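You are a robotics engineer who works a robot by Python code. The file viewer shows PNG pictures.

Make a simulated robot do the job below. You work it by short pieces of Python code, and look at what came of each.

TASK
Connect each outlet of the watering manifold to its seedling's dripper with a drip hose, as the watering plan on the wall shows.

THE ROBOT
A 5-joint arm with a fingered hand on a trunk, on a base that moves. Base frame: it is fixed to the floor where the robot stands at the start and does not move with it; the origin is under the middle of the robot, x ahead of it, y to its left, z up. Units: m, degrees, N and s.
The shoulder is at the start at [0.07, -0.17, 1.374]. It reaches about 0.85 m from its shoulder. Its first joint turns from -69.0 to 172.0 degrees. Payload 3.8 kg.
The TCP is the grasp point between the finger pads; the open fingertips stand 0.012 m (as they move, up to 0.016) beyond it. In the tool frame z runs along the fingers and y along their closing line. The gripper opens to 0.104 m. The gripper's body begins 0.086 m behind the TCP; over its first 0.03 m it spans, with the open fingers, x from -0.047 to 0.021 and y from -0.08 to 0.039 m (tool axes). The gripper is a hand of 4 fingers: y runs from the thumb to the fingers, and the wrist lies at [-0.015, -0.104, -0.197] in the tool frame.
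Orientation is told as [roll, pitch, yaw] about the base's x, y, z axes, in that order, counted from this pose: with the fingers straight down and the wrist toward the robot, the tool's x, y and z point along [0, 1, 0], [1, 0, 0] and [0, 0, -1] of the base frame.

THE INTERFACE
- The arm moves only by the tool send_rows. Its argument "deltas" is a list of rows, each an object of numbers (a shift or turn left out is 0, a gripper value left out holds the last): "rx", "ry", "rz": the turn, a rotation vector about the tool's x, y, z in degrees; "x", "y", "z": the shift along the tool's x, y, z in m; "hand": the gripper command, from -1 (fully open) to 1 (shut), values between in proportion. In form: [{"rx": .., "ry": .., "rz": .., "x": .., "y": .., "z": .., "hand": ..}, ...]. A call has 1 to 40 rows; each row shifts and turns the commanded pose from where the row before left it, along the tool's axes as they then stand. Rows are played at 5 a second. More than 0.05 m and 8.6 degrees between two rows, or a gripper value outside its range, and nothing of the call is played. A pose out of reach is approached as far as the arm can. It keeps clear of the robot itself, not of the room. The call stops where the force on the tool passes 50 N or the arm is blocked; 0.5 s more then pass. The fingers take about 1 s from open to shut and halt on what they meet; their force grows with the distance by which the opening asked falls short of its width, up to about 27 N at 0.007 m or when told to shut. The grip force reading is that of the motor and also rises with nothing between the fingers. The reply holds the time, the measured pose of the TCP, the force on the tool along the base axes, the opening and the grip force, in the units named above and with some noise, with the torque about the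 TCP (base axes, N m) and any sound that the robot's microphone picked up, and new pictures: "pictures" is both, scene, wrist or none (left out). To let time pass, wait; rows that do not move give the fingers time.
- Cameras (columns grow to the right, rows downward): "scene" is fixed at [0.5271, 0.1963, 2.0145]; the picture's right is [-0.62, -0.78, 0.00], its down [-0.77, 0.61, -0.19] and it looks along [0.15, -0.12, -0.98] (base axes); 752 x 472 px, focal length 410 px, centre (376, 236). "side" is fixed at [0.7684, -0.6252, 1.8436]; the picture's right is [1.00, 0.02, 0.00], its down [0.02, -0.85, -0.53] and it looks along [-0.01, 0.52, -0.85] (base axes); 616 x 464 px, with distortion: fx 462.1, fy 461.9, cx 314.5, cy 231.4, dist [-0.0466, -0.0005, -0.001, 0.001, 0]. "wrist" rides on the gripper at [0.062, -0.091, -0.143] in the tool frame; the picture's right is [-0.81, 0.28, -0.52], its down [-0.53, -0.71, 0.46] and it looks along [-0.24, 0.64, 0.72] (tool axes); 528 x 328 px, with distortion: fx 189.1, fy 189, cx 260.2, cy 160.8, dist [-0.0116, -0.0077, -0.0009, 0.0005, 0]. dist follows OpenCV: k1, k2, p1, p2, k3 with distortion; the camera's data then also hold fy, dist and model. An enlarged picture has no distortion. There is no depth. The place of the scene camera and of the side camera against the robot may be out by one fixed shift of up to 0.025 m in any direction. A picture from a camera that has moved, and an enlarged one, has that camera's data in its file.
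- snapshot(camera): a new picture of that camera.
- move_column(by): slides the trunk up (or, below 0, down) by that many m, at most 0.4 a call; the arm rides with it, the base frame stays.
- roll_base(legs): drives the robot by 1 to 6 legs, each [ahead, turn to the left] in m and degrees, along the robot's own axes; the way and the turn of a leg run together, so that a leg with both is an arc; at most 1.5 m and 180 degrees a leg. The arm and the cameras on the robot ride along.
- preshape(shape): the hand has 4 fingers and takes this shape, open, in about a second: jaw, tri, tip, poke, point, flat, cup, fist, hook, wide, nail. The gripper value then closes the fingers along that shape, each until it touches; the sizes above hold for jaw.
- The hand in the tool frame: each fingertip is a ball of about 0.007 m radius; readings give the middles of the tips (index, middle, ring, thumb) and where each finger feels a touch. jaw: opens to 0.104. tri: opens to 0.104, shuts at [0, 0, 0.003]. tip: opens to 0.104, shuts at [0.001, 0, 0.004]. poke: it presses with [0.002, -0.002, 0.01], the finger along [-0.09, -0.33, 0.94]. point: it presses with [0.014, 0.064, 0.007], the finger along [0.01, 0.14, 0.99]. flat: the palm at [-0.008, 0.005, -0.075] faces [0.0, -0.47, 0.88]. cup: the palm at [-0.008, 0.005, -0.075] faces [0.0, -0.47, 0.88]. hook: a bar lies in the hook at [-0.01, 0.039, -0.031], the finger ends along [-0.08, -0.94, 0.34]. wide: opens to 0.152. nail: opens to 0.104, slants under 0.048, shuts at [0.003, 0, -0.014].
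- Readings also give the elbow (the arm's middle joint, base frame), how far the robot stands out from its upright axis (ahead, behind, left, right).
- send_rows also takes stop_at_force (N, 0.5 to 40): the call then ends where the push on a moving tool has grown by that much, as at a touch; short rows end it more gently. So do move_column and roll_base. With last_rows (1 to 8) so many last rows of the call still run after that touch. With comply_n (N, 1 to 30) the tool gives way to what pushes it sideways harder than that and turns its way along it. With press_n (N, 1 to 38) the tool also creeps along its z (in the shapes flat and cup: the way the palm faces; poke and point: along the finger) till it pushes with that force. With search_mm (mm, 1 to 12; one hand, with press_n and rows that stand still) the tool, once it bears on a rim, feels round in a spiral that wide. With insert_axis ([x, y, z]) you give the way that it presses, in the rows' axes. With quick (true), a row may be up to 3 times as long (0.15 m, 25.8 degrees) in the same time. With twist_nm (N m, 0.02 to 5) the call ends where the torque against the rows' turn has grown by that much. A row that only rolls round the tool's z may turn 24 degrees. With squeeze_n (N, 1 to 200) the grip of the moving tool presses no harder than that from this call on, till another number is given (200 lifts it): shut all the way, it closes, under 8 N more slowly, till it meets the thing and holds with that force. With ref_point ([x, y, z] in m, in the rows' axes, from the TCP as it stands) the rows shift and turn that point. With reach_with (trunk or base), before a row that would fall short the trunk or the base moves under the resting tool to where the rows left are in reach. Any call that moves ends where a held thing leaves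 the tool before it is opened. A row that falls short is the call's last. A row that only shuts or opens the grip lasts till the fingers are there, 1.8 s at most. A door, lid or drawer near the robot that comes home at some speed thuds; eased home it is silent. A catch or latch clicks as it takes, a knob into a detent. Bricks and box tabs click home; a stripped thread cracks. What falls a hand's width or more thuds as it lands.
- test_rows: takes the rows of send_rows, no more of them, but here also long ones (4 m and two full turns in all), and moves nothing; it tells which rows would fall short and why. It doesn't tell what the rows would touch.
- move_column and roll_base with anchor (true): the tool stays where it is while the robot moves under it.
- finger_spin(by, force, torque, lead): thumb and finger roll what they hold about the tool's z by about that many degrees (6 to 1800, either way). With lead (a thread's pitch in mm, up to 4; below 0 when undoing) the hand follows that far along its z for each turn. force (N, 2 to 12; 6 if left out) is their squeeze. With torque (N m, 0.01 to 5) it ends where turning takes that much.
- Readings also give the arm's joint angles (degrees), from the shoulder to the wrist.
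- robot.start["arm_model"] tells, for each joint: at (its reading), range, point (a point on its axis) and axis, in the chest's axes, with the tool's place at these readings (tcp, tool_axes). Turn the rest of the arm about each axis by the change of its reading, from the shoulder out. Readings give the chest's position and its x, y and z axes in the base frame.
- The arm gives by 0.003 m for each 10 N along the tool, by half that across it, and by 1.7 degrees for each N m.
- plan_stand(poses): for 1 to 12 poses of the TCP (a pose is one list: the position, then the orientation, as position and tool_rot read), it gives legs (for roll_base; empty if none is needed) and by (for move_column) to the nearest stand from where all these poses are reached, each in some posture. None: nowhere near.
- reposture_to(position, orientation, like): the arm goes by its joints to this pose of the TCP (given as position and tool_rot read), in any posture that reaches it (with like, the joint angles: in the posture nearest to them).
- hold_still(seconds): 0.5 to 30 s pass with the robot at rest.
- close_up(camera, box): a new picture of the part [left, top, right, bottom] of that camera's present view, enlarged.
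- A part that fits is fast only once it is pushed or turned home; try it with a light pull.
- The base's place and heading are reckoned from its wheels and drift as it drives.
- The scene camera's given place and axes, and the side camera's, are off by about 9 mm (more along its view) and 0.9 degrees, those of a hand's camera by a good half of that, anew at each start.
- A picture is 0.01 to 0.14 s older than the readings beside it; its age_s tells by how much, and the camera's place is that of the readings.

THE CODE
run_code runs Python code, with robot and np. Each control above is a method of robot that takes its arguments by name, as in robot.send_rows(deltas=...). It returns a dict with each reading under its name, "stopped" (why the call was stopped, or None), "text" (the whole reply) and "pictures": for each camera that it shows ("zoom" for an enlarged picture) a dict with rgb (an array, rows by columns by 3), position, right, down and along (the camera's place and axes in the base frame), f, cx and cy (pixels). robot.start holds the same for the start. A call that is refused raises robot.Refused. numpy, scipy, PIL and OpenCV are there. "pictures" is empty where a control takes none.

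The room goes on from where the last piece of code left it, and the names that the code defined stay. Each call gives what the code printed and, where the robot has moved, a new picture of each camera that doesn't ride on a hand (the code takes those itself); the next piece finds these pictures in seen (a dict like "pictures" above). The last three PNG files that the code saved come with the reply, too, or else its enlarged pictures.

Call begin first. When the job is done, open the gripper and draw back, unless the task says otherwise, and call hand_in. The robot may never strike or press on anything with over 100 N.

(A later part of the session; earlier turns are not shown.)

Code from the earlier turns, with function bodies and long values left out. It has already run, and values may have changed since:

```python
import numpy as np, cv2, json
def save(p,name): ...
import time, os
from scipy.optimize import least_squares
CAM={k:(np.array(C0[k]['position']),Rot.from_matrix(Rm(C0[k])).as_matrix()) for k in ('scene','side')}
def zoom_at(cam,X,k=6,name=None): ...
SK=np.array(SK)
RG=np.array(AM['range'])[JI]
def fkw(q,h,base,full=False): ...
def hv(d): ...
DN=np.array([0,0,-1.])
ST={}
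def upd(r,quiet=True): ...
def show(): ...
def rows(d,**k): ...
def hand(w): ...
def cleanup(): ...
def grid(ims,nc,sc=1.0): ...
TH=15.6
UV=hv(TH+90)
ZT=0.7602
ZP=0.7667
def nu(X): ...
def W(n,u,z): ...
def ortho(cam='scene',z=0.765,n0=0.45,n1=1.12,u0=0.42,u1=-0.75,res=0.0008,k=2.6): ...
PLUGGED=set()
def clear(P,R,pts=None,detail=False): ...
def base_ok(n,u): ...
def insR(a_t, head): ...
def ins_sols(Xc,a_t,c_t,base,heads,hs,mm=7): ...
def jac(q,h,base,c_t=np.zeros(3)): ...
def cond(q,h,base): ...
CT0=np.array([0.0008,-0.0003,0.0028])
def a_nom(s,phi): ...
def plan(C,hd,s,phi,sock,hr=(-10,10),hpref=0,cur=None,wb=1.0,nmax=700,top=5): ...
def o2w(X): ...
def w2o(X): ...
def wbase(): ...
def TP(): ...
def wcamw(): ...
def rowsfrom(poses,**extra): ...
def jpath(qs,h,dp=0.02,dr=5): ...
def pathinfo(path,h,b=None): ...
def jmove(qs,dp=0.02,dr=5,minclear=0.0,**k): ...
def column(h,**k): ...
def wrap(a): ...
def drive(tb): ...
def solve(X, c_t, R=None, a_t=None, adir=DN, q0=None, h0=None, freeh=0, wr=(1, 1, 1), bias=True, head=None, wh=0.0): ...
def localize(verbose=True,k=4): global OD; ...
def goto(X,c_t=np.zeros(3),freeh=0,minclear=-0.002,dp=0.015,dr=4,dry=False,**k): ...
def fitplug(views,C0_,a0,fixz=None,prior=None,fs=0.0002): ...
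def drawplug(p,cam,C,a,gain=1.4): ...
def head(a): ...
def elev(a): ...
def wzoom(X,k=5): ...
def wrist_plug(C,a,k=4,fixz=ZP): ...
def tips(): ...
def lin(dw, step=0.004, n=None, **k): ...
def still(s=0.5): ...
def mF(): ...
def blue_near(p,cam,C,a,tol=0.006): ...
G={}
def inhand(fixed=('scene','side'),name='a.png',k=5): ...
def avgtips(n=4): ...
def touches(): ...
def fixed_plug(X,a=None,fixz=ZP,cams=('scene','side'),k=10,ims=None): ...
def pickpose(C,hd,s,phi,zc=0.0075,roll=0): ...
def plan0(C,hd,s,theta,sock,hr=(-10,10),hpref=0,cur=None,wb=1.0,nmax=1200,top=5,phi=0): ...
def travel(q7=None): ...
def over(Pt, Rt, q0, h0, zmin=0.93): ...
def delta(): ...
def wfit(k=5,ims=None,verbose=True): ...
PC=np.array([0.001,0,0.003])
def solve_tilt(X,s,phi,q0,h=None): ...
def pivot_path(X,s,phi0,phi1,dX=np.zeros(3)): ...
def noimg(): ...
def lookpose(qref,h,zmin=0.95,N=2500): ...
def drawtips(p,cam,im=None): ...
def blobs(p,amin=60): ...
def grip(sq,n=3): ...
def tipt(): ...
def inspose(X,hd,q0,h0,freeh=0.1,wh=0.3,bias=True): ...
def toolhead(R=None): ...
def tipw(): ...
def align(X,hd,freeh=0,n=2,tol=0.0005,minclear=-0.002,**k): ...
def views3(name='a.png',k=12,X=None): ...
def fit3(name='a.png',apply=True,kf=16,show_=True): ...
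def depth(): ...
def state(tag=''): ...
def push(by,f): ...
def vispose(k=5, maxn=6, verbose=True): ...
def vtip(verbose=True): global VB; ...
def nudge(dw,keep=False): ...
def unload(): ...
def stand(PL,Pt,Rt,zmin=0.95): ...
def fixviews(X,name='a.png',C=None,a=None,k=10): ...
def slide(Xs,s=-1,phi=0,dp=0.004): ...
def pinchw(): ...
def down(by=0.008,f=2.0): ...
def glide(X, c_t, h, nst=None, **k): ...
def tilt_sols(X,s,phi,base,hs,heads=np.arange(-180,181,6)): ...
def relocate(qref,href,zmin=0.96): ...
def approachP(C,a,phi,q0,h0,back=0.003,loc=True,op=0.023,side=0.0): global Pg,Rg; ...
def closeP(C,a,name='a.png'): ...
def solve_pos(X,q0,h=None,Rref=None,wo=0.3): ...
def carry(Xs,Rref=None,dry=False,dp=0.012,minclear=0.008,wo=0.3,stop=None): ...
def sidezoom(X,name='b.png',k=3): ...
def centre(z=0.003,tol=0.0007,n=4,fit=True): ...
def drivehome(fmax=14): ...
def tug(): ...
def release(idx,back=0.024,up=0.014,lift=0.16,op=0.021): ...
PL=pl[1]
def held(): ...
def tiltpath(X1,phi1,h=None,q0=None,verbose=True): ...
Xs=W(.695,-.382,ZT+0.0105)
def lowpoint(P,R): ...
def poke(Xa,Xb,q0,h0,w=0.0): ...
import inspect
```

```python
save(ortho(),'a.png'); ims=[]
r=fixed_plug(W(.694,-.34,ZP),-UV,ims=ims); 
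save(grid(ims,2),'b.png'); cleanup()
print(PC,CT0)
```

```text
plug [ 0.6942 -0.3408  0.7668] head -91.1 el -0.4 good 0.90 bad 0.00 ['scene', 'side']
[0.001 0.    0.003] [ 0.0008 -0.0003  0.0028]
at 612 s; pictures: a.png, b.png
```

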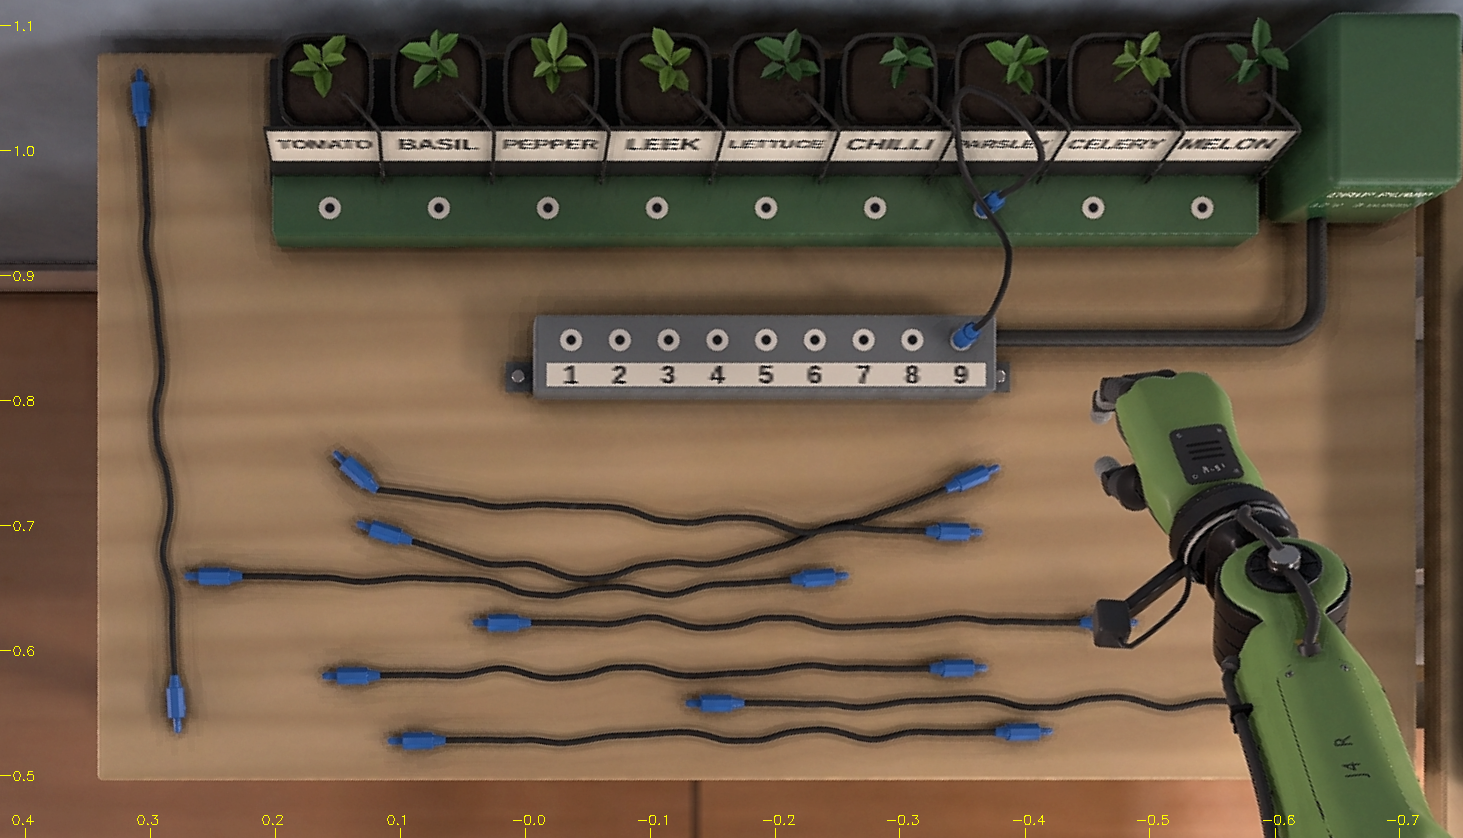

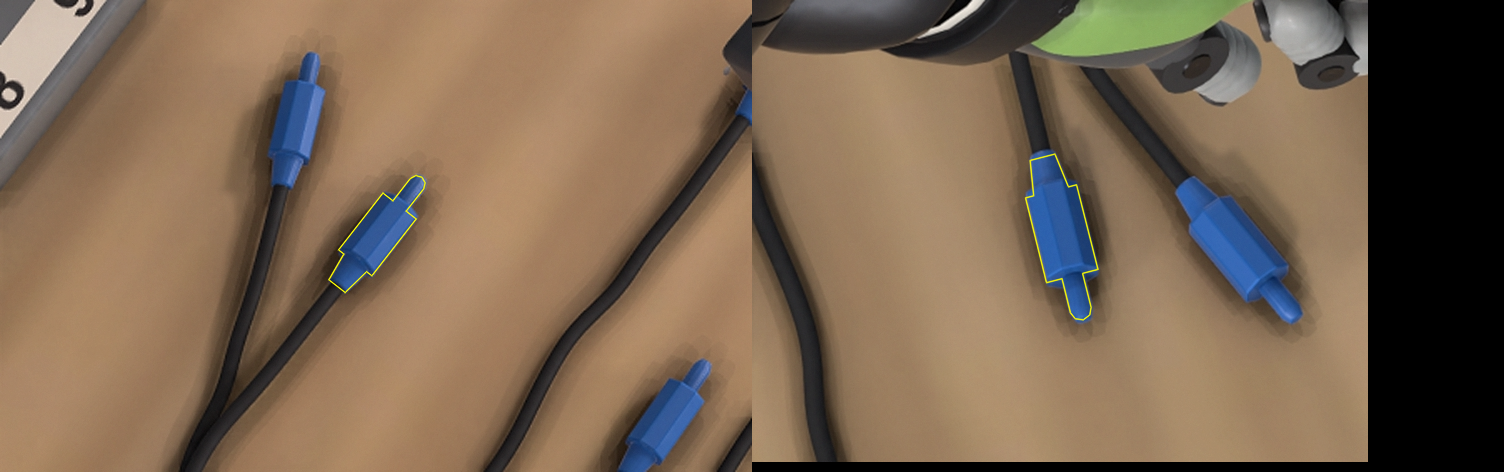

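```python
def dlt():
    i,t=tips(); a=G['a']; d=np.array([-a[2],0,a[0]]); d*=np.sign(d[2]); return ((G['c']-i)@d+(G['c']-t)@d)*500
def touched(): return any(x is not None for x in (ST['r'].get('touch') or [None]))
def downtouch(f=2.0):
    for i in range(6):
        hp=pinchw()[2]-ZT
        by=float(np.clip(hp-0.004,0.003,0.02))
        r=robot.move_column(by=-by,stop_at_force=f); st=r['stopped']; r['stopped']=None; upd(r); still()
        if mF()[2]>0.6 or (st and touched()): break
        if pinchw()[2]-ZT<0.001: break
    print('down: pinch h %.1f F'%((pinchw()[2]-ZT)*1000),nu(mF()).round(1),'stop' if st else 'free'); touches()
    return mF()[2]>0.6 or touched()
def closeP(C,a,name='a.png'):
    ok=downtouch()
    if not ok: print('NO TOUCH'); return False
    if mF()[2]>2.0: upd(robot.move_column(by=0.0005)); still(); print('F',mF(),'h %.1f'%((pinchw()[2]-ZT)*1000))
    rows([{'hand':hand(0.016)},{'hand':1.0},{},{}],squeeze_n=7); touches(); print('g',ST['r']['gripper_force'],'F',mF())
    P,R=TP(); G['a']=a_nom(-1,np.degrees(np.arcsin(-R[2,0]))); G['c']=PC+G['a']*0.003; ims=[]; wfit(ims=ims)
    upd(robot.move_column(by=0.005)); still(); wfit()
    g=ST['r']['gripper_force']; scaled=g<5
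    grip(27 if scaled else 12,4); still(1); wfit(ims=ims); touches()
    P,R=TP(); C1=P+R@G['c']; a1=R@G['a']
    for c in CAM: p=zoom_at(c,C1,14); ims.append(drawplug(p,c,C1,a1))
    save(grid([cv2.resize(i,(int(i.shape[1]*300/i.shape[0]),300),interpolation=cv2.INTER_AREA) for i in ims[1:]],3),name)
    print('scaled',scaled,'delta %.1f'%dlt()); return held() and dlt()<1.6
C,a=r
print(PL if not isinstance(PL,list) else PL[0])
pl=PL if not isinstance(PL,list) else PL[0]
approachP(C,a,56,pl['q'],pl['h'],back=0.004,op=0.022,loc=True)
fixviews(C,'a.png',C,a); cleanup()
```

```text
{'cost': np.float64(2.7526486968640875), 'base': (np.float64(0.023649472540926086), np.float64(-0.01977523227233391), np.float64(61.40736891868431)), 'h': np.float64(1.1609635301662151), 'q': array([-15.7413,  59.8497,  87.7397, -94.7634,  43.6265]), 'h2': np.float64(1.120963530166215), 'q2': array([ 27.3379,  56.9911,  50.824 , -87.075 , 131.896 ]), 'hd2': np.float64(-16.33630100199754), 'cp': np.float64(0.08791548703148193), 'ci': np.float64(0.3363332162326368), 'c1': np.float64(0.006280230486521385), 'c2': np.float64(0.0038837240580616716)}
pick q [-23.  64.  85. -80.  45.] h 1.173 rot err (tool) [-0. -0.  0.] clear (np.float64(0.00629829724720222), (np.int64(0), np.int64(0)))
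look [-19.  66.  89. -64.  38.] 9
low path 0.14620491006761857 0.9475626549131407
loc 12 of 12 shift [-0.0001  0.0007 -0.005 ] rms 0.28 pose fix [-0.      0.0003  0.0935] [ 0.0031 -0.0497  0.0001] OD [-0.0003 -0.0003  0.5529]
over: err [-1.  -0.4 12.1] rot [ 0.1  0.  -0. ] F [-0.1 -0.3  0.2]
at 631 s; pictures: scene, side, a.png
```

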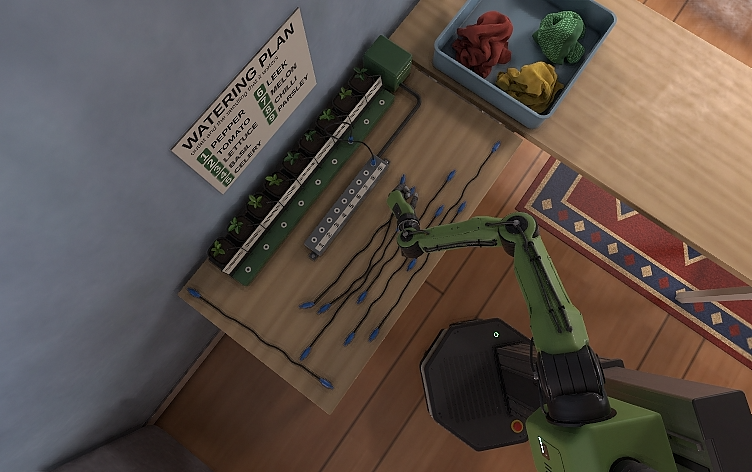

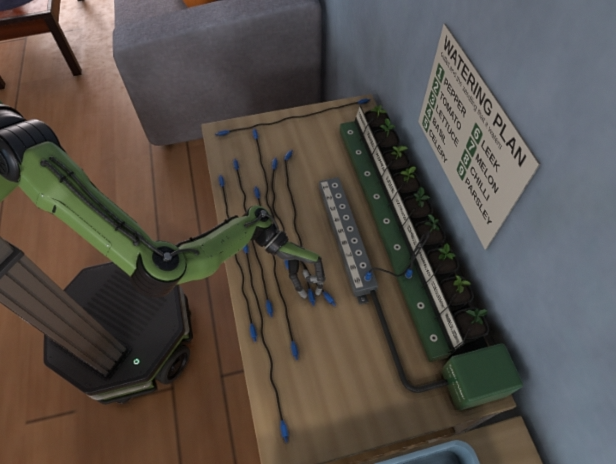

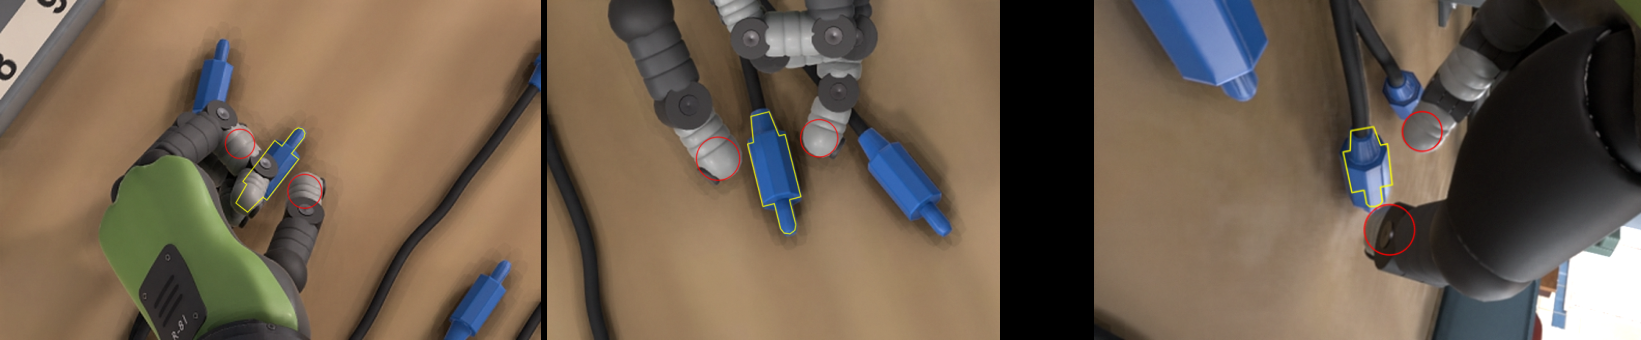

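```python
ok=closeP(C,a); print(ok); cleanup()
```

```text
down: pinch h 7.0 F [-0.4 -0.   1.7] stop
touch [([3.5, 19.0, 11.9], 'z -0.0'), None, None, ([2.9, -21.9, 12.4], 'z 0.2')]
touch [([0.6, 8.9, 4.7], 'z 6.6'), None, None, ([0.5, -7.1, 3.8], 'z 7.2')]
g 7.1 F [0.15 0.16 1.95]
hand c [-0.6 -0.1  4.4] ay 0.021 theta -32.9 good 0.47 bad 0.00 | el -1.0 head -90 | w 15.8 g 7.1 delta idx -1.0 th 0.5 along -2.5
hand c [-1.  -0.1  5.4] ay 0.016 theta -32.7 good 0.46 bad 0.00 | el -1.2 head -90 | w 14.5 g 3.0 delta idx -1.0 th 0.3 along -3.1
hand c [-1.  -0.1  5.8] ay 0.023 theta -33.0 good 0.50 bad 0.00 | el -0.9 head -90 | w 11.0 g 12.6 delta idx -0.1 th 0.3 along -2.6
touch [([0.9, 7.2, 2.9], 'z 11.0'), None, None, ([-0.2, -6.8, 3.4], 'z 11.7')]
scaled True delta 0.1
True
at 638 s; pictures: scene, side, a.png
```

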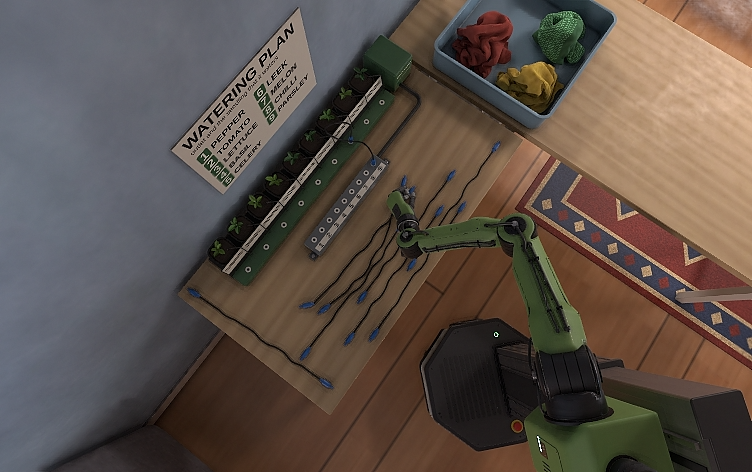

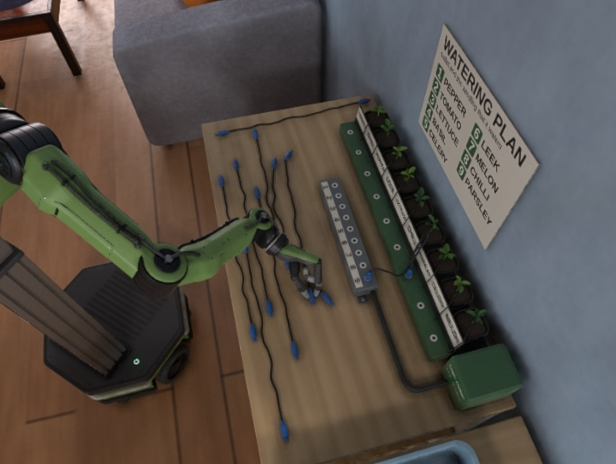

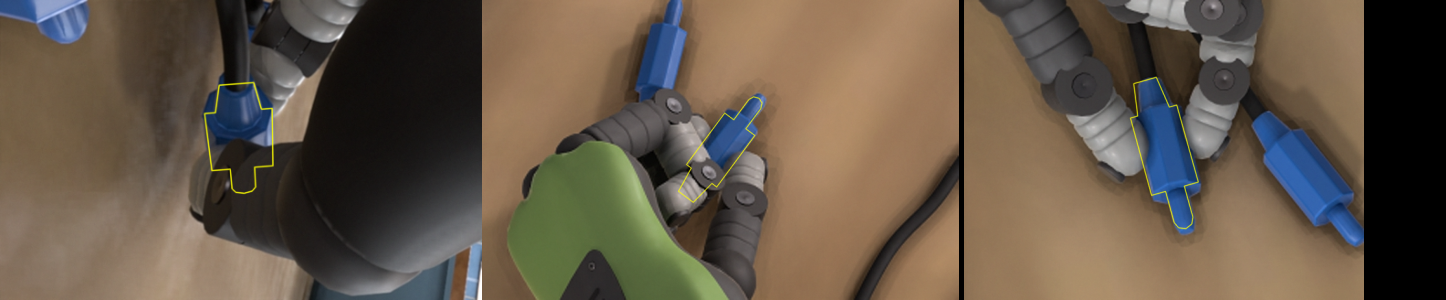

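```python
h0=ST['h']
column(h0+0.03); still(); wfit(); assert held() and dlt()<2
column(h0+0.12); still(); wfit(); assert held() and dlt()<2
column(1.48); still(); wfit(); assert held()
print(nu(pinchw()))
qs=tiltpath(W(0.74,-0.25,1.17),10)
sidezoom(W(0.72,-0.15,0.9),'a.png',1.6); cleanup()
```

```text
hand c [-1.2  0.   6. ] ay 0.016 theta -47.6 good 0.56 bad 0.00 | el 13.7 head -90 | w 10.9 g 12.0 delta idx 0.7 th 1.0 along -3.4
hand c [0.1 0.  4.9] ay 0.025 theta -48.4 good 0.60 bad 0.00 | el 14.5 head -90 | w 10.9 g 12.8 delta idx -0.4 th 0.8 along -2.0
hand c [ 1.7 -0.   3. ] ay 0.009 theta -48.5 good 0.46 bad 0.00 | el 14.6 head -91 | w 11.4 g 11.9 delta idx -0.5 th 1.2 along -0.1
[ 0.6955 -0.338   1.0737]
   [-13.  60.  81. -86.  45.] [ 0.703 -0.322  1.087] phi 52 roll 3 head -101
   [  5.  56.  70. -96.  46.] [ 0.711 -0.309  1.102] phi 45 roll 3 head -121
   [  18.   55.   58. -102.   51.] [ 0.717 -0.298  1.117] phi 38 roll 2 head -137
   [  27.   55.   51. -105.   58.] [ 0.724 -0.286  1.132] phi 31 roll 2 head -151
   [  34.   55.   45. -107.   67.] [ 0.732 -0.275  1.144] phi 24 roll 1 head -162
   [  40.   55.   41. -107.   75.] [ 0.744 -0.266  1.155] phi 18 roll -0 head -171
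   [  44.   55.   38. -108.   84.] [ 0.757 -0.256  1.166] phi 12 roll -2 head -180
   [  44.   55.   38. -108.   84.] [ 0.757 -0.256  1.166] phi 12 roll -2 head -180
at 645 s; pictures: scene, side, a.png
```

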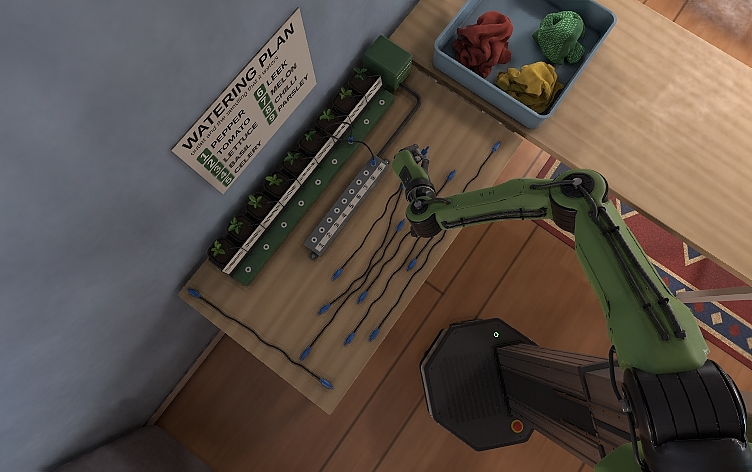

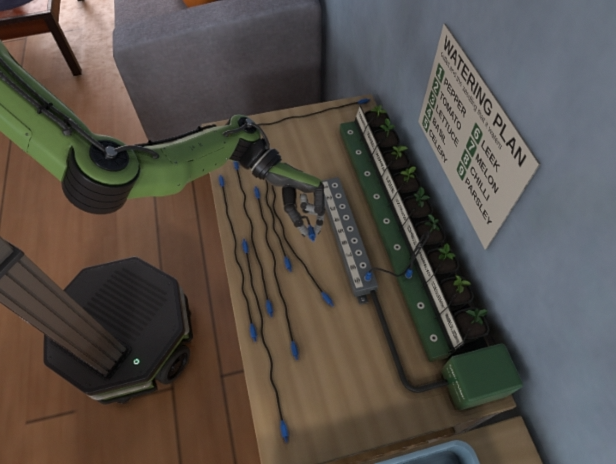

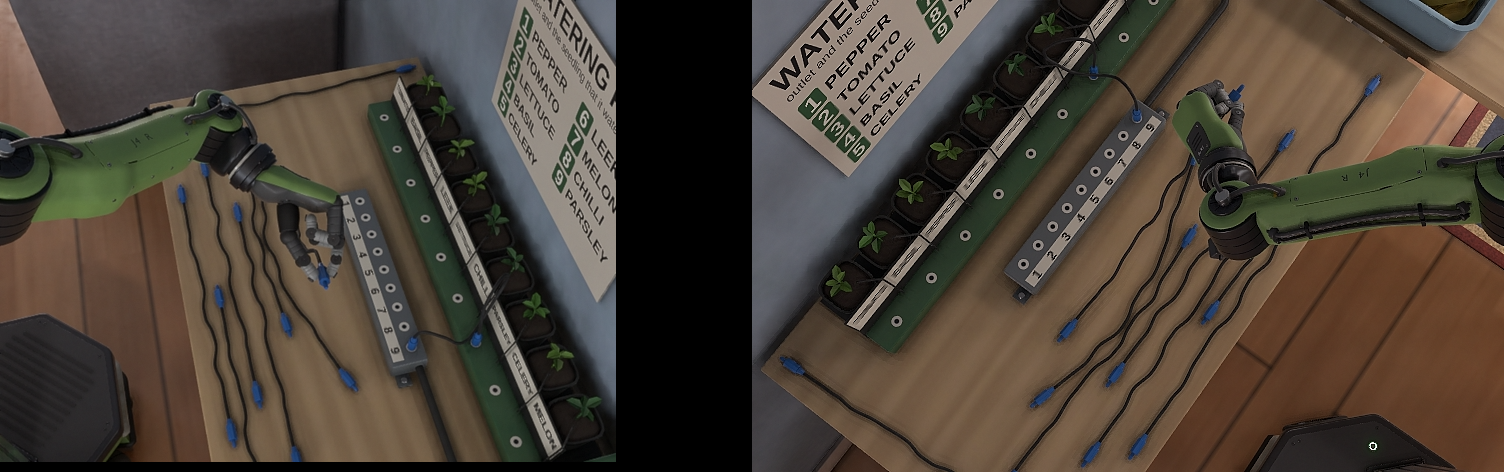

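```python
print(RG)
qs=tiltpath(W(0.70,-0.25,1.20),45); print()
def tp2(X0,phi0,X1,phi1,q,h=None,roll1=0,roll0=0,verbose=True):
    qs=[]; n=int(max(abs(phi1-phi0)/6,np.linalg.norm(X1-X0)/0.03,abs(roll1-roll0)/5,1)); b=wbase(); hh=ST['h'] if h is None else h
    for t in np.linspace(0,1,n+1)[1:]:
        X=X0+(X1-X0)*t; phi=phi0+(phi1-phi0)*t; ro=roll0+(roll1-roll0)*t; qp=q
        def f(q):
            P,R=fkw(q,hh,b); return np.r_[(P+R@PC-X)/0.01,(np.degrees(np.arcsin(R[2,1]))-ro)/4,(np.arctan2(-R[2,0],-R[2,2])*57.3-phi)/3,(q-qp)*0.06,np.maximum(0,8-np.minimum(q-RG[:,0],RG[:,1]-q))]
        q=least_squares(f,np.clip(q,RG[:,0]+1.01,RG[:,1]-1.01),bounds=(RG[:,0]+1,RG[:,1]-1)).x; qs.append(q)
    if verbose:
        for q in qs[::max(1,n//4)]+[qs[-1]]:
            P,R=fkw(q,hh,b); at=R@G['a']; print('  ',q.round(),nu(P).round(3),'phi %.0f roll %.0f head %.0f'%(np.degrees(np.arctan2(-R[2,0],-R[2,2])),np.degrees(np.arcsin(R[2,1])),head(np.cross(R[:,1],-DN))),'plug head %.0f el %.0f'%(head(at),elev(at)))
    return qs
q2=tp2(W(0.70,-0.25,1.20),45,W(0.66,-0.33,1.2),-35,qs[-1]); print()
q3=tp2(W(0.66,-0.33,1.2),-35,W(0.68,-0.5,1.17),-45,q2[-1],roll1=-20)
```

```text
[[ -66.  170.]
 [ -23.  147.]
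 [   2.  144.]
 [-115.  115.]
 [-172.  172.]]
   [-17.  63.  87. -87.  44.] [ 0.698 -0.317  1.099] phi 55 roll 2 head -96
   [ -6.  60.  84. -97.  40.] [ 0.699 -0.3    1.124] phi 53 roll 2 head -106
   [   4.   59.   81. -106.   38.] [ 0.7   -0.283  1.151] phi 50 roll 1 head -116
   [   5.   60.   84. -107.   37.] [ 0.708 -0.265  1.172] phi 49 roll 2 head -113
   [   5.   61.   90. -108.   35.] [ 0.715 -0.245  1.194] phi 48 roll 4 head -108
   [   5.   61.   90. -108.   35.] [ 0.715 -0.245  1.194] phi 48 roll 4 head -108

   [   8.   60.   86. -108.   40.] [ 0.72 -0.25  1.19] phi 44 roll 6 head -114 plug head -114 el 3
   [  46.   58.   33. -108.   63.] [ 0.731 -0.293  1.183] phi 25 roll -6 head -170 plug head -172 el -17
   [  63.   61.    9. -109.  122.] [ 0.713 -0.311  1.177] phi 5 roll -5 head 129 plug head 126 el -36
   [  61.   60.    9. -109.  160.] [ 0.707 -0.331  1.173] phi -15 roll -5 head 99 plug head 93 el -56
   [  56.   61.   10. -109.  165.] [ 0.692 -0.361  1.165] phi -22 roll -3 head 97 plug head 91 el -63
   [  56.   61.   10. -109.  165.] [ 0.692 -0.361  1.165] phi -22 roll -3 head 97 plug head 91 el -63

   [  50.   62.   14. -108.  165.] [ 0.692 -0.39   1.171] phi -27 roll -3 head 98 plug head 92 el -68
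   [  45.   63.   17. -108.  165.] [ 0.69  -0.416  1.178] phi -31 roll -3 head 100 plug head 93 el -73
   [  41.   64.   19. -107.  165.] [ 0.686 -0.439  1.184] phi -35 roll -2 head 101 plug head 96 el -77
   [ 42.  66.  14. -98. 165.] [ 0.689 -0.473  1.179] phi -37 roll -5 head 102 plug head 80 el -77
   [ 41.  68.  10. -89. 165.] [ 0.694 -0.505  1.175] phi -40 roll -9 head 105 plug head 63 el -78
   [ 41.  68.  10. -89. 165.] [ 0.694 -0.505  1.175] phi -40 roll -9 head 105 plug head 63 el -78
at 645 s; pictures: none, as the robot has not moved
```

```python
LAM=0.06; LH=0.515
def hang(P,R):
    X=P+R@PC; b=-(R@G['a']); psi=np.arccos(np.clip(-b[2],-1,1)); hd=np.array([b[0],b[1],0]); hd/=np.linalg.norm(hd)+1e-9
    E=X+b*0.025+hd*2*LAM*np.sin(psi/2); E[2]-=LH-0.025-2*LAM*(1-np.cos(psi/2)); return E,np.degrees(psi),head(hd)
def optpath(qinit,endf,midf,h,N=None,ws=0.12):
    Q=np.array(qinit,float); N=len(Q); q0=ST['q'].copy(); b=wbase()
    def f(x):
        Q=np.r_[q0[None],x.reshape(-1,5)]; e=[]
        for k in range(1,N+1):
            P,R=fkw(Q[k],h,b); e.append(np.r_[(Q[k]-Q[k-1])*ws,np.maximum(0,7-np.minimum(Q[k]-RG[:,0],RG[:,1]-Q[k])),midf(k/N,P,R)])
        e.append(endf(P,R)); return np.concatenate(e)
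    s=least_squares(f,np.clip(Q,RG[:,0]+1.1,RG[:,1]-1.1).ravel(),bounds=(np.tile(RG[:,0]+1,N),np.tile(RG[:,1]-1,N)),max_nfev=40)
    return list(s.x.reshape(-1,5)),s.cost
def showpath(qs,h,step=2):
    for q in qs[::step]+[qs[-1]]:
        P,R,pts,_=fkw(q,h,wbase(),True); E,psi,hh=hang(P,R); print(q.round(),'X',nu(P).round(2),'E',nu(E).round(2),'psi %.0f hosehead %.0f'%(psi,hh),'H %.0f roll %.0f'%(head(R[:,2]),np.degrees(np.arcsin(R[2,1]))),'wrist',nu(pts[3]).round(2))
def midf(t,P,R):
    E,psi,hh=hang(P,R); e=nu(E); w=min(1,t/0.25)**2
    return [w*max(0,0.80-e[2])/0.01,max(0,e[0]-0.76)/0.01,max(0,0.55-e[0])/0.02,max(0,psi-160)/3,max(0,abs(np.degrees(np.arcsin(R[2,1])))-25)/5]
def endf(P,R):
    E,psi,hh=hang(P,R); e=nu(E); return np.r_[(e-[0.69,-0.62,0.80])/[0.01,0.02,0.01],(psi-145)/8,wrap(hh+95)/8]
t0=time.time()
ini=jpath([ST['q'],np.array([5,70,80,-100,40.]),np.array([50,65,20,-105,120.]),np.array([41,64,19,-105,160.])],1.48); ini=[ini[i] for i in np.linspace(1,len(ini)-1,16).astype(int)]
QS,c=optpath(ini,endf,midf,1.48); print(c,time.time()-t0); showpath(QS,1.48,1)
```

```text
18.391214715314813 11.844101667404175
[-19.  72.  76. -89.  45.] X [ 0.72 -0.41  1.18] E [ 0.75 -0.33  0.7 ] psi 65 hosehead 73 H -100 roll 9 wrist [ 0.65 -0.21  1.25]
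[-16.  77.  67. -98.  46.] X [ 0.71 -0.46  1.26] E [ 0.76 -0.4   0.77] psi 60 hosehead 52 H -112 roll 18 wrist [ 0.69 -0.24  1.3 ]
[ -12.   77.   60. -102.   48.] X [ 0.7  -0.49  1.28] E [ 0.76 -0.43  0.8 ] psi 65 hosehead 40 H -120 roll 23 wrist [ 0.71 -0.26  1.32]
[  -6.   76.   55. -104.   51.] X [ 0.68 -0.49  1.28] E [ 0.76 -0.45  0.8 ] psi 71 hosehead 32 H -126 roll 25 wrist [ 0.72 -0.28  1.33]
[   1.   75.   49. -105.   54.] X [ 0.67 -0.5   1.27] E [ 0.76 -0.46  0.8 ] psi 78 hosehead 25 H -132 roll 26 wrist [ 0.73 -0.29  1.34]
[   7.   74.   44. -107.   59.] X [ 0.66 -0.5   1.26] E [ 0.76 -0.47  0.8 ] psi 85 hosehead 18 H -138 roll 26 wrist [ 0.73 -0.31  1.35]
[  12.   73.   39. -108.   65.] X [ 0.65 -0.5   1.25] E [ 0.76 -0.48  0.8 ] psi 92 hosehead 10 H -143 roll 26 wrist [ 0.74 -0.32  1.36]
[  17.   73.   34. -108.   73.] X [ 0.64 -0.5   1.25] E [ 0.76 -0.5   0.8 ] psi 100 hosehead 3 H -146 roll 26 wrist [ 0.74 -0.33  1.36]
[  21.   72.   29. -108.   81.] X [ 0.64 -0.5   1.24] E [ 0.76 -0.51  0.8 ] psi 107 hosehead -4 H -146 roll 26 wrist [ 0.74 -0.35  1.36]
[  24.   72.   25. -107.   91.] X [ 0.64 -0.51  1.23] E [ 0.76 -0.53  0.8 ] psi 115 hosehead -10 H -142 roll 25 wrist [ 0.74 -0.36  1.36]
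[  28.   72.   21. -106.  101.] X [ 0.64 -0.51  1.22] E [ 0.76 -0.54  0.8 ] psi 124 hosehead -16 H -134 roll 24 wrist [ 0.74 -0.36  1.36]
[  31.   71.   18. -104.  112.] X [ 0.64 -0.51  1.21] E [ 0.76 -0.56  0.8 ] psi 132 hosehead -23 H -121 roll 20 wrist [ 0.73 -0.37  1.36]
[  35.   70.   15. -102.  122.] X [ 0.65 -0.5   1.2 ] E [ 0.76 -0.57  0.81] psi 141 hosehead -32 H -103 roll 16 wrist [ 0.74 -0.37  1.35]
[ 39.  70.  13. -99. 133.] X [ 0.67 -0.5   1.19] E [ 0.76 -0.59  0.81] psi 150 hosehead -43 H -83 roll 9 wrist [ 0.74 -0.36  1.35]
[ 44.  69.  11. -96. 144.] X [ 0.68 -0.49  1.18] E [ 0.74 -0.6   0.81] psi 157 hosehead -63 H -69 roll 1 wrist [ 0.74 -0.35  1.35]
[ 48.  68.   9. -93. 156.] X [ 0.7  -0.47  1.18] E [ 0.69 -0.6   0.81] psi 160 hosehead -92 H -61 roll -7 wrist [ 0.75 -0.34  1.35]
[ 48.  68.   9. -93. 156.] X [ 0.7  -0.47  1.18] E [ 0.69 -0.6   0.81] psi 160 hosehead -92 H -61 roll -7 wrist [ 0.75 -0.34  1.35]
at 645 s; pictures: none, as the robot has not moved
```

```python
qs=carry([W(0.70,-0.28,1.18),W(0.69,-0.28,1.29)],dry=True,wo=0.1)
showpath(qs,1.48)
jmove(qs,dp=0.015,dr=4,minclear=0.05); still(1.5); wfit(); print(held())
P,R=TP(); E,psi,hh=hang(P,R); print(nu(E),psi,hh)
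sidezoom(E+[0,0,0.1],'a.png',2); cleanup()
```

```text
wp [ 0.7  -0.28  1.18] q [  -9.   66.   95. -103.   35.] err 0.0 clear 0.336 plug head -99 el 18
  wp [ 0.69 -0.28  1.29] q [ -32.   87.  110. -108.   12.] err 1.1 clear 0.359 plug head -55 el 53
[-21.  66.  90. -87.  43.] X [ 0.7  -0.32  1.11] E [ 0.7  -0.22  0.64] psi 73 hosehead 88 H -91 roll 2 wrist [ 0.6  -0.15  1.23]
[  -9.   66.   95. -103.   35.] X [ 0.7  -0.28  1.18] E [ 0.71 -0.19  0.71] psi 72 hosehead 81 H -97 roll 3 wrist [ 0.62 -0.1   1.29]
[ -32.   87.  110. -108.   12.] X [ 0.69 -0.28  1.29] E [ 0.66 -0.24  0.79] psi 37 hosehead 125 H -79 roll -18 wrist [ 0.56 -0.1   1.31]
[ -32.   87.  110. -108.   12.] X [ 0.69 -0.28  1.29] E [ 0.66 -0.24  0.79] psi 37 hosehead 125 H -79 roll -18 wrist [ 0.56 -0.1   1.31]
hand c [-0.5 -0.3  4.7] ay 0.007 theta -50.2 good 0.58 bad 0.00 | el 54.3 head -54 | w 11.2 g 12.7 delta idx -0.6 th 1.1 along -2.9
True
[ 0.6633 -0.2391  0.7845] 35.65319470555854 125.85836739708759
at 652 s; pictures: scene, side, a.png
```

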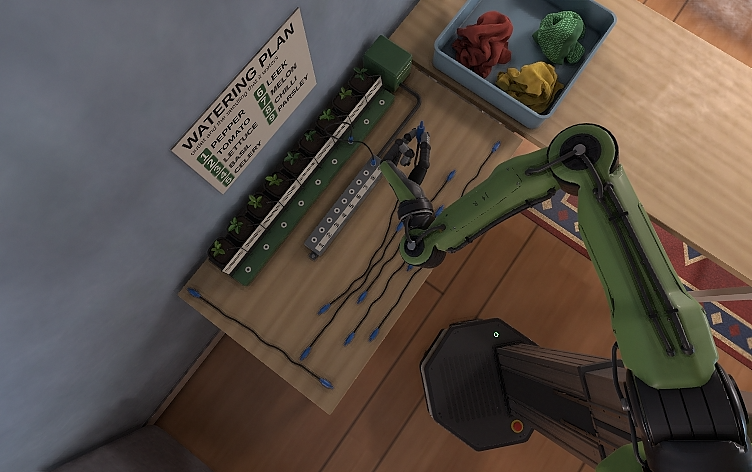

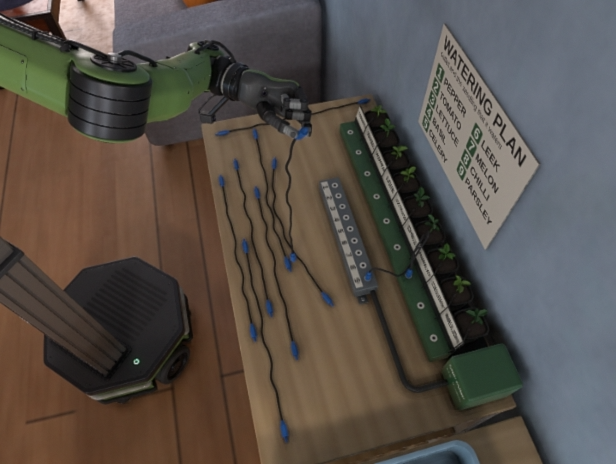

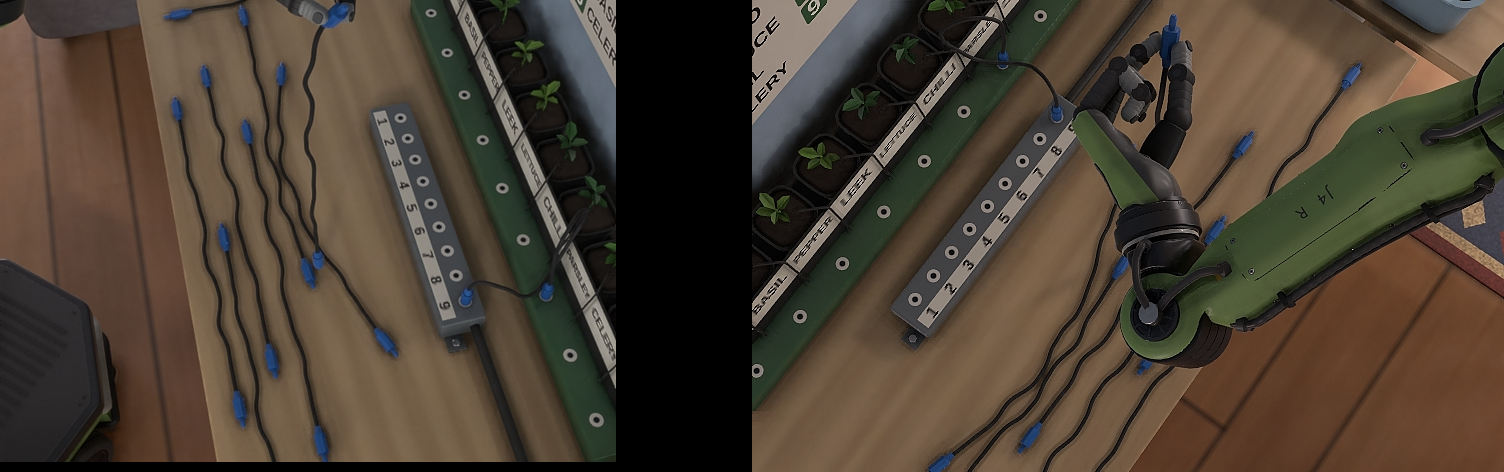

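```python
ini=jpath([ST['q'],QS[3],QS[9],QS[-1]],1.48); ini=[ini[i] for i in np.linspace(2,len(ini)-1,16).astype(int)]
def midf(t,P,R):
    E,psi,hh=hang(P,R); e=nu(E); w=min(1,t/0.12)**2
    return [w*max(0,0.805-e[2])/0.007,max(0,e[0]-0.75)/0.01,max(0,0.55-e[0])/0.02,max(0,psi-160)/3,max(0,abs(np.degrees(np.arcsin(R[2,1])))-28)/5]
QS,c=optpath(ini,endf,midf,1.48); showpath(QS,1.48,1)
jmove(QS[:10],dp=0.015,dr=4,minclear=0.05); still(1.5); wfit(); print(held())
P,R=TP(); E,psi,hh=hang(P,R); print(nu(E),psi,hh)
sidezoom(E+[0,0,0.1],'a.png',2); cleanup()
```

```text
[ -26.   86.  100. -108.   19.] X [ 0.71 -0.32  1.31] E [ 0.7  -0.27  0.8 ] psi 36 hosehead 100 H -90 roll -7 wrist [ 0.61 -0.12  1.32]
[ -22.   84.   90. -108.   25.] X [ 0.71 -0.36  1.31] E [ 0.73 -0.3   0.81] psi 41 hosehead 78 H -100 roll 3 wrist [ 0.64 -0.15  1.33]
[ -17.   81.   81. -108.   32.] X [ 0.71 -0.4   1.31] E [ 0.74 -0.34  0.81] psi 48 hosehead 61 H -109 roll 10 wrist [ 0.67 -0.18  1.33]
[ -13.   79.   71. -108.   39.] X [ 0.7  -0.44  1.3 ] E [ 0.75 -0.38  0.81] psi 56 hosehead 47 H -117 roll 17 wrist [ 0.7  -0.22  1.33]
[  -8.   77.   61. -108.   45.] X [ 0.68 -0.47  1.29] E [ 0.75 -0.42  0.8 ] psi 64 hosehead 35 H -125 roll 22 wrist [ 0.71 -0.25  1.33]
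[  -2.   76.   52. -108.   52.] X [ 0.67 -0.49  1.28] E [ 0.75 -0.46  0.8 ] psi 72 hosehead 25 H -132 roll 26 wrist [ 0.72 -0.29  1.34]
[   4.   75.   44. -108.   60.] X [ 0.65 -0.51  1.27] E [ 0.75 -0.48  0.8 ] psi 82 hosehead 16 H -138 roll 28 wrist [ 0.73 -0.31  1.35]
[  10.   74.   37. -108.   68.] X [ 0.64 -0.52  1.26] E [ 0.75 -0.5   0.8 ] psi 91 hosehead 7 H -143 roll 29 wrist [ 0.73 -0.33  1.35]
[  16.   73.   31. -108.   78.] X [ 0.63 -0.52  1.25] E [ 0.75 -0.52  0.8 ] psi 101 hosehead -2 H -144 roll 29 wrist [ 0.73 -0.35  1.36]
[  21.   73.   26. -107.   89.] X [ 0.63 -0.52  1.24] E [ 0.75 -0.54  0.8 ] psi 111 hosehead -9 H -142 roll 28 wrist [ 0.73 -0.36  1.36]
[  25.   72.   22. -106.  100.] X [ 0.63 -0.52  1.22] E [ 0.75 -0.56  0.8 ] psi 120 hosehead -16 H -135 roll 27 wrist [ 0.73 -0.37  1.36]
[  29.   72.   18. -104.  111.] X [ 0.63 -0.52  1.21] E [ 0.75 -0.57  0.81] psi 130 hosehead -23 H -123 roll 23 wrist [ 0.73 -0.37  1.35]
[  33.   71.   15. -102.  122.] X [ 0.64 -0.51  1.2 ] E [ 0.75 -0.58  0.81] psi 139 hosehead -32 H -106 roll 17 wrist [ 0.73 -0.37  1.35]
[ 38.  70.  12. -99. 134.] X [ 0.66 -0.5   1.19] E [ 0.75 -0.6   0.81] psi 148 hosehead -44 H -87 roll 10 wrist [ 0.73 -0.37  1.35]
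[ 43.  69.  10. -97. 145.] X [ 0.68 -0.49  1.18] E [ 0.74 -0.61  0.81] psi 155 hosehead -63 H -71 roll 2 wrist [ 0.74 -0.36  1.35]
[ 48.  68.   9. -94. 156.] X [ 0.7  -0.47  1.18] E [ 0.69 -0.6   0.81] psi 158 hosehead -91 H -62 roll -7 wrist [ 0.75 -0.35  1.36]
[ 48.  68.   9. -94. 156.] X [ 0.7  -0.47  1.18] E [ 0.69 -0.6   0.81] psi 158 hosehead -91 H -62 roll -7 wrist [ 0.75 -0.35  1.36]
hand c [-1.2 -0.   4.9] ay 0.029 theta -58.0 good 0.57 bad 0.00 | el -13.1 head 168 | w 10.1 g 12.2 delta idx -0.8 th 2.1 along -2.5
True
[ 0.7459 -0.5463  0.7984] 103.13809148241484 -11.673930480722163
at 664 s; pictures: scene, side, a.png
```

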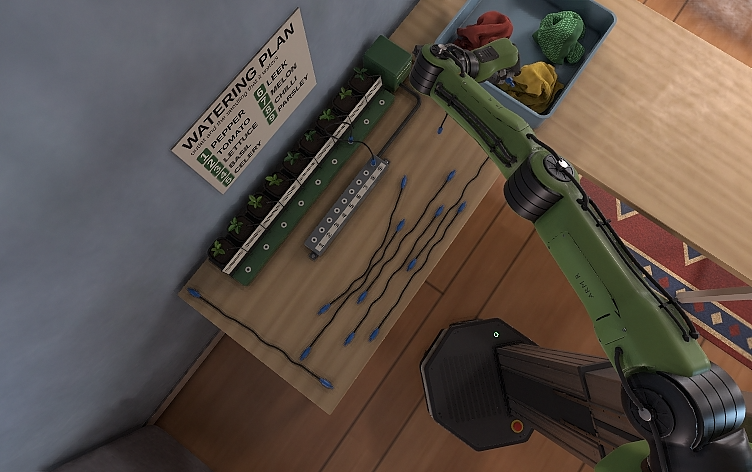

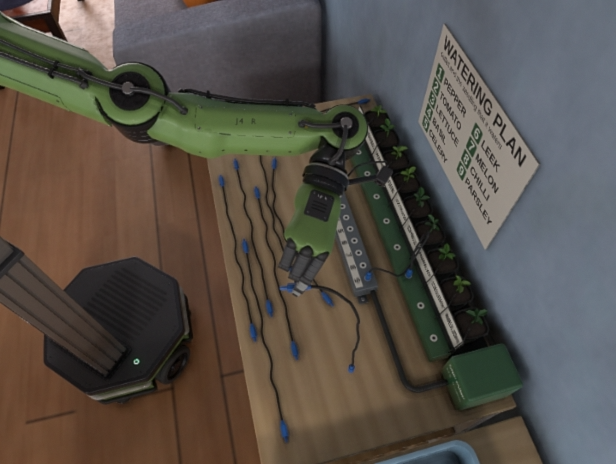

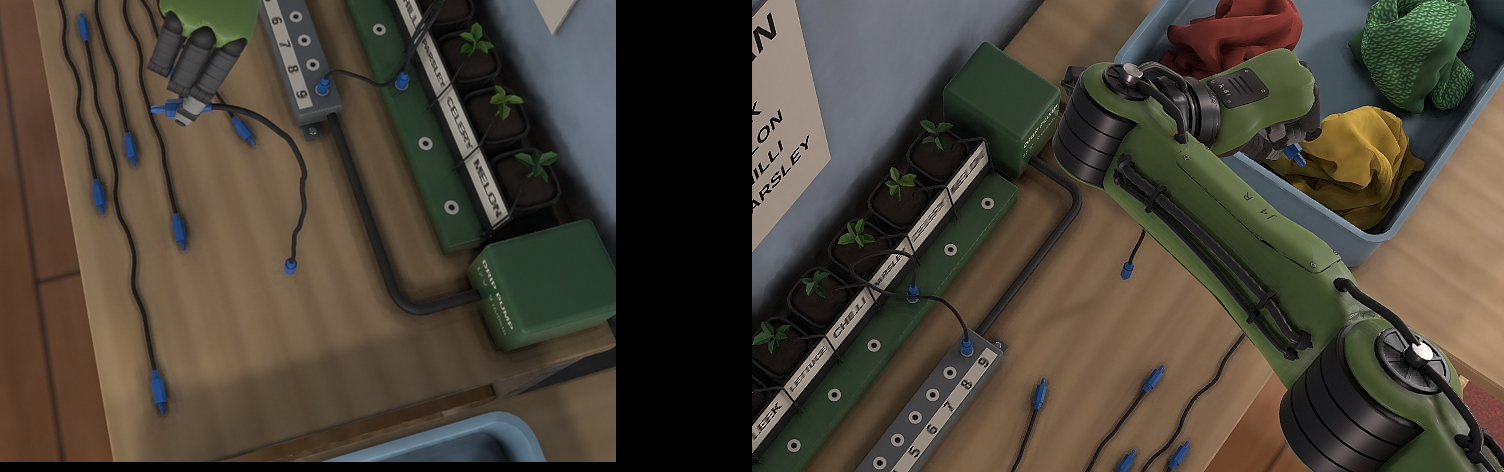

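```python
for Cn,hd in [((0.70,-0.64),-112),((0.74,-0.65),-100),((0.64,-0.60),-125),((0.72,-0.62),-90)]:
    print(Cn,hd); t0=time.time(); o=plan(W(*Cn,ZP),TH+hd,-1,56,14,hr=(-10,40),hpref=20,nmax=600,top=2)
PLUGGED
for H in (-40,-30,-20,-10,0,10):
    q,h,P,R=inspose(SK[7]+[0,0,-0.012],H,np.array([27,57,51,-87,132.]),1.12,bias=False)
    print(H,q.round(),round(h,3),'H %.0f'%head(R[:,2]),'tilt %.1f'%(90+elev(R@G['a'])),clear(*fkw(q,h,wbase(),True)[:3],True))
```

```text
(0.7, -0.64) -112
cost 1.85 base n,u [0.127 0.045] hd 21 h 1.10 q [  7.  64.  50. -53.  16.] | H 20 h 1.10 q [ 41.  37.  59. -65.  86.] cond 0.22 0.30 clear 0.006 0.014
cost 1.86 base n,u [0.107 0.014] hd 24 h 1.11 q [  4.  64.  51. -56.  20.] | H 23 h 1.11 q [ 41.  38.  55. -62.  86.] cond 0.22 0.27 clear 0.006 0.012
(0.74, -0.65) -100
cost 1.94 base n,u [ 0.121 -0.165] hd 52 h 1.26 q [-36.  58.  53. -51.  62.] | H 21 h 1.26 q [ 10.  48.  56. -59. 127.] cond 0.13 0.26 clear 0.006 0.013
cost 1.95 base n,u [ 0.129 -0.147] hd 48 h 1.25 q [-37.  60.  56. -52.  61.] | H 21 h 1.25 q [ 10.  48.  61. -61. 125.] cond 0.13 0.28 clear 0.006 0.013
(0.64, -0.6) -125
cost 2.02 base n,u [0.122 0.093] hd 20 h 1.11 q [  4.  64.  51. -64.  24.] | H 17 h 1.11 q [ 44.  39.  49. -58.  85.] cond 0.26 0.23 clear 0.006 0.015
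cost 2.04 base n,u [0.125 0.025] hd 24 h 1.17 q [ -8.  61.  61. -72.  36.] | H 20 h 1.13 q [ 36.  39.  60. -64.  91.] cond 0.16 0.30 clear 0.006 0.014
(0.72, -0.62) -90
cost 2.33 base n,u [0.142 0.067] hd 11 h 1.15 q [ 12.  55.  52. -31.  -4.] | H 27 h 1.15 q [ 45.  27.  50. -53.  74.] cond 0.21 0.25 clear 0.006 0.011
cost 2.33 base n,u [0.133 0.066] hd 14 h 1.15 q [ 11.  57.  48. -29.  -1.] | H 26 h 1.15 q [ 45.  30.  47. -51.  76.] cond 0.18 0.24 clear 0.006 0.011
-40 [  18.   69.   75. -100.  152.] 0.964 H -21 tilt 0.0 (np.float64(0.004072182207550876), (np.int64(8), np.int64(3)))
-30 [  17.   68.   75. -100.  153.] 0.975 H -21 tilt 0.0 (np.float64(0.0040782531730736895), (np.int64(8), np.int64(3)))
-20 [ 10.  66.  74. -93. 159.] 1.034 H -19 tilt 0.0 (np.float64(0.004215699856356975), (np.int64(8), np.int64(3)))
-10 [  0.  64.  72. -79. 164.] 1.108 H -10 tilt 0.0 (np.float64(0.0037619374364647115), (np.int64(6), np.int64(3)))
0 [ -9.  64.  71. -66. 168.] 1.146 H -0 tilt 0.0 (np.float64(0.0006557529726349733), (np.int64(6), np.int64(3)))
10 [-16.  67.  71. -55. 171.] 1.161 H 8 tilt 0.0 (np.float64(-0.0016646720520141333), (np.int64(6), np.int64(3)))
at 664 s; pictures: none, as the robot has not moved
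```

```python
def endf(P,R):
    E,psi,hh=hang(P,R); e=nu(E); return np.r_[(e-[0.68,-0.66,0.79])/[0.01,0.01,0.01],(psi-125)/10,wrap(hh+60)/15]
def midf(t,P,R):
    E,psi,hh=hang(P,R); e=nu(E); return [max(0,0.79-e[2])/0.007,max(0,e[0]-0.77)/0.01]
Q1,c=optpath([ST['q']+(QS[-3]-ST['q'])*t for t in np.linspace(0.2,1,5)],endf,midf,1.48); showpath(Q1,1.48,1)
def laypath(q0,h0,Xs,psis,hhs,qf,hf,ws=0.1):
    # waypoints of the pinch; the last pose is fixed (qf,hf)
    N=len(Xs); b=wbase(); z0=fkw(q0,h0,b)[0][2]; zf=fkw(qf,hf,b)[0][2]
    def f(x):
        Y=np.r_[np.r_[q0,h0*100][None],x.reshape(-1,6),np.r_[qf,hf*100][None]]; e=[(np.diff(Y,axis=0)*ws*[1,1,1,1,1,1.5]).ravel()]
        for k in range(N):
            q=Y[k+1,:5]; P,R=fkw(q,Y[k+1,5]/100,b); bk=-(R@G['a']); ps=np.radians(psis[k]); bt=hv(TH+hhs[k])*np.sin(ps)+[0,0,-np.cos(ps)]
            e.append(np.r_[(P+R@PC-Xs[k])/0.008,(bk-bt)*57/10,np.maximum(0,7-np.minimum(q-RG[:,0],RG[:,1]-q))])
        return np.concatenate(e)
    x0=np.array([np.r_[q0+(qf-q0)*t,100*(h0+(hf-h0)*t)] for t in np.linspace(0,1,N+2)[1:-1]])
    lo=np.tile(np.r_[RG[:,0]+1,95],N); hi=np.tile(np.r_[RG[:,1]-1,148.01],N)
    s=least_squares(f,np.clip(x0.ravel(),lo+0.001,hi-0.001),bounds=(lo,hi),max_nfev=50); Y=s.x.reshape(-1,6); out=[(y[:5],y[5]/100) for y in Y]+[(qf,hf)]
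    for q,h in out:
        P,R,pts,_=fkw(q,h,b,True); E,psi,hh=hang(P,R); print(q.round(),'h %.2f'%h,'X',nu(P).round(2),'psi %.0f hosehead %.0f'%(psi,hh),'H %.0f'%head(R[:,2]),'clear %.3f'%clear(P,R,pts))
    return out
E0=W(0.68,-0.66,ZT); Xe=W(0.79,-0.29,0.89)
qf,hf,P,R=inspose(Xe-[0,0,0.025],-20,np.array([10,66,74,-93,159.]),1.1,bias=False)
dr=Xe-E0; dr[2]=0; dr/=np.linalg.norm(dr)
Xs=[E0+dr*r+[0,0,z] for r,z in [(0.16,0.41),(0.22,0.37),(0.27,0.32),(0.31,0.26),(0.35,0.2)]]
LP=laypath(Q1[-1],1.48,Xs,[128,135,142,150,162],[-70,-80,-90,-95,-100],qf,hf)
```

```text
[  19.   73.   23. -106.   93.] X [ 0.62 -0.54  1.23] E [ 0.74 -0.57  0.8 ] psi 106 hosehead -14 H -138 roll 31 wrist [ 0.73 -0.38  1.35]
[  19.   73.   19. -103.   99.] X [ 0.61 -0.55  1.23] E [ 0.72 -0.59  0.79] psi 110 hosehead -16 H -135 roll 32 wrist [ 0.72 -0.39  1.34]
[  18.   73.   16. -101.  104.] X [ 0.59 -0.57  1.22] E [ 0.71 -0.61  0.79] psi 113 hosehead -18 H -132 roll 34 wrist [ 0.71 -0.41  1.33]
[ 17.  73.  12. -99. 109.] X [ 0.58 -0.59  1.22] E [ 0.69 -0.63  0.79] psi 117 hosehead -20 H -129 roll 35 wrist [ 0.7  -0.42  1.32]
[ 16.  72.   9. -97. 114.] X [ 0.56 -0.6   1.22] E [ 0.68 -0.65  0.8 ] psi 120 hosehead -21 H -126 roll 36 wrist [ 0.68 -0.44  1.31]
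[ 16.  72.   9. -97. 114.] X [ 0.56 -0.6   1.22] E [ 0.68 -0.65  0.8 ] psi 120 hosehead -21 H -126 roll 36 wrist [ 0.68 -0.44  1.31]
[ 43.  73.  19. -95. 129.] h 1.41 X [ 0.72 -0.5   1.17] psi 146 hosehead -47 H -55 clear 0.275
[  49.   69.   23. -102.  142.] h 1.37 X [ 0.74 -0.45  1.13] psi 147 hosehead -69 H -47 clear 0.269
[  46.   65.   30. -107.  153.] h 1.33 X [ 0.76 -0.4   1.08] psi 152 hosehead -77 H -50 clear 0.257
[  35.   60.   43. -108.  161.] h 1.30 X [ 0.77 -0.36  1.02] psi 161 hosehead -75 H -50 clear 0.206
[  19.   58.   62. -106.  165.] h 1.25 X [ 0.78 -0.32  0.96] psi 170 hosehead -63 H -39 clear 0.148
[ -1.  62.  81. -97. 170.] h 1.19 X [ 0.79 -0.29  0.89] psi 180 hosehead 117 H -21 clear 0.092
at 664 s; pictures: none, as the robot has not moved
```

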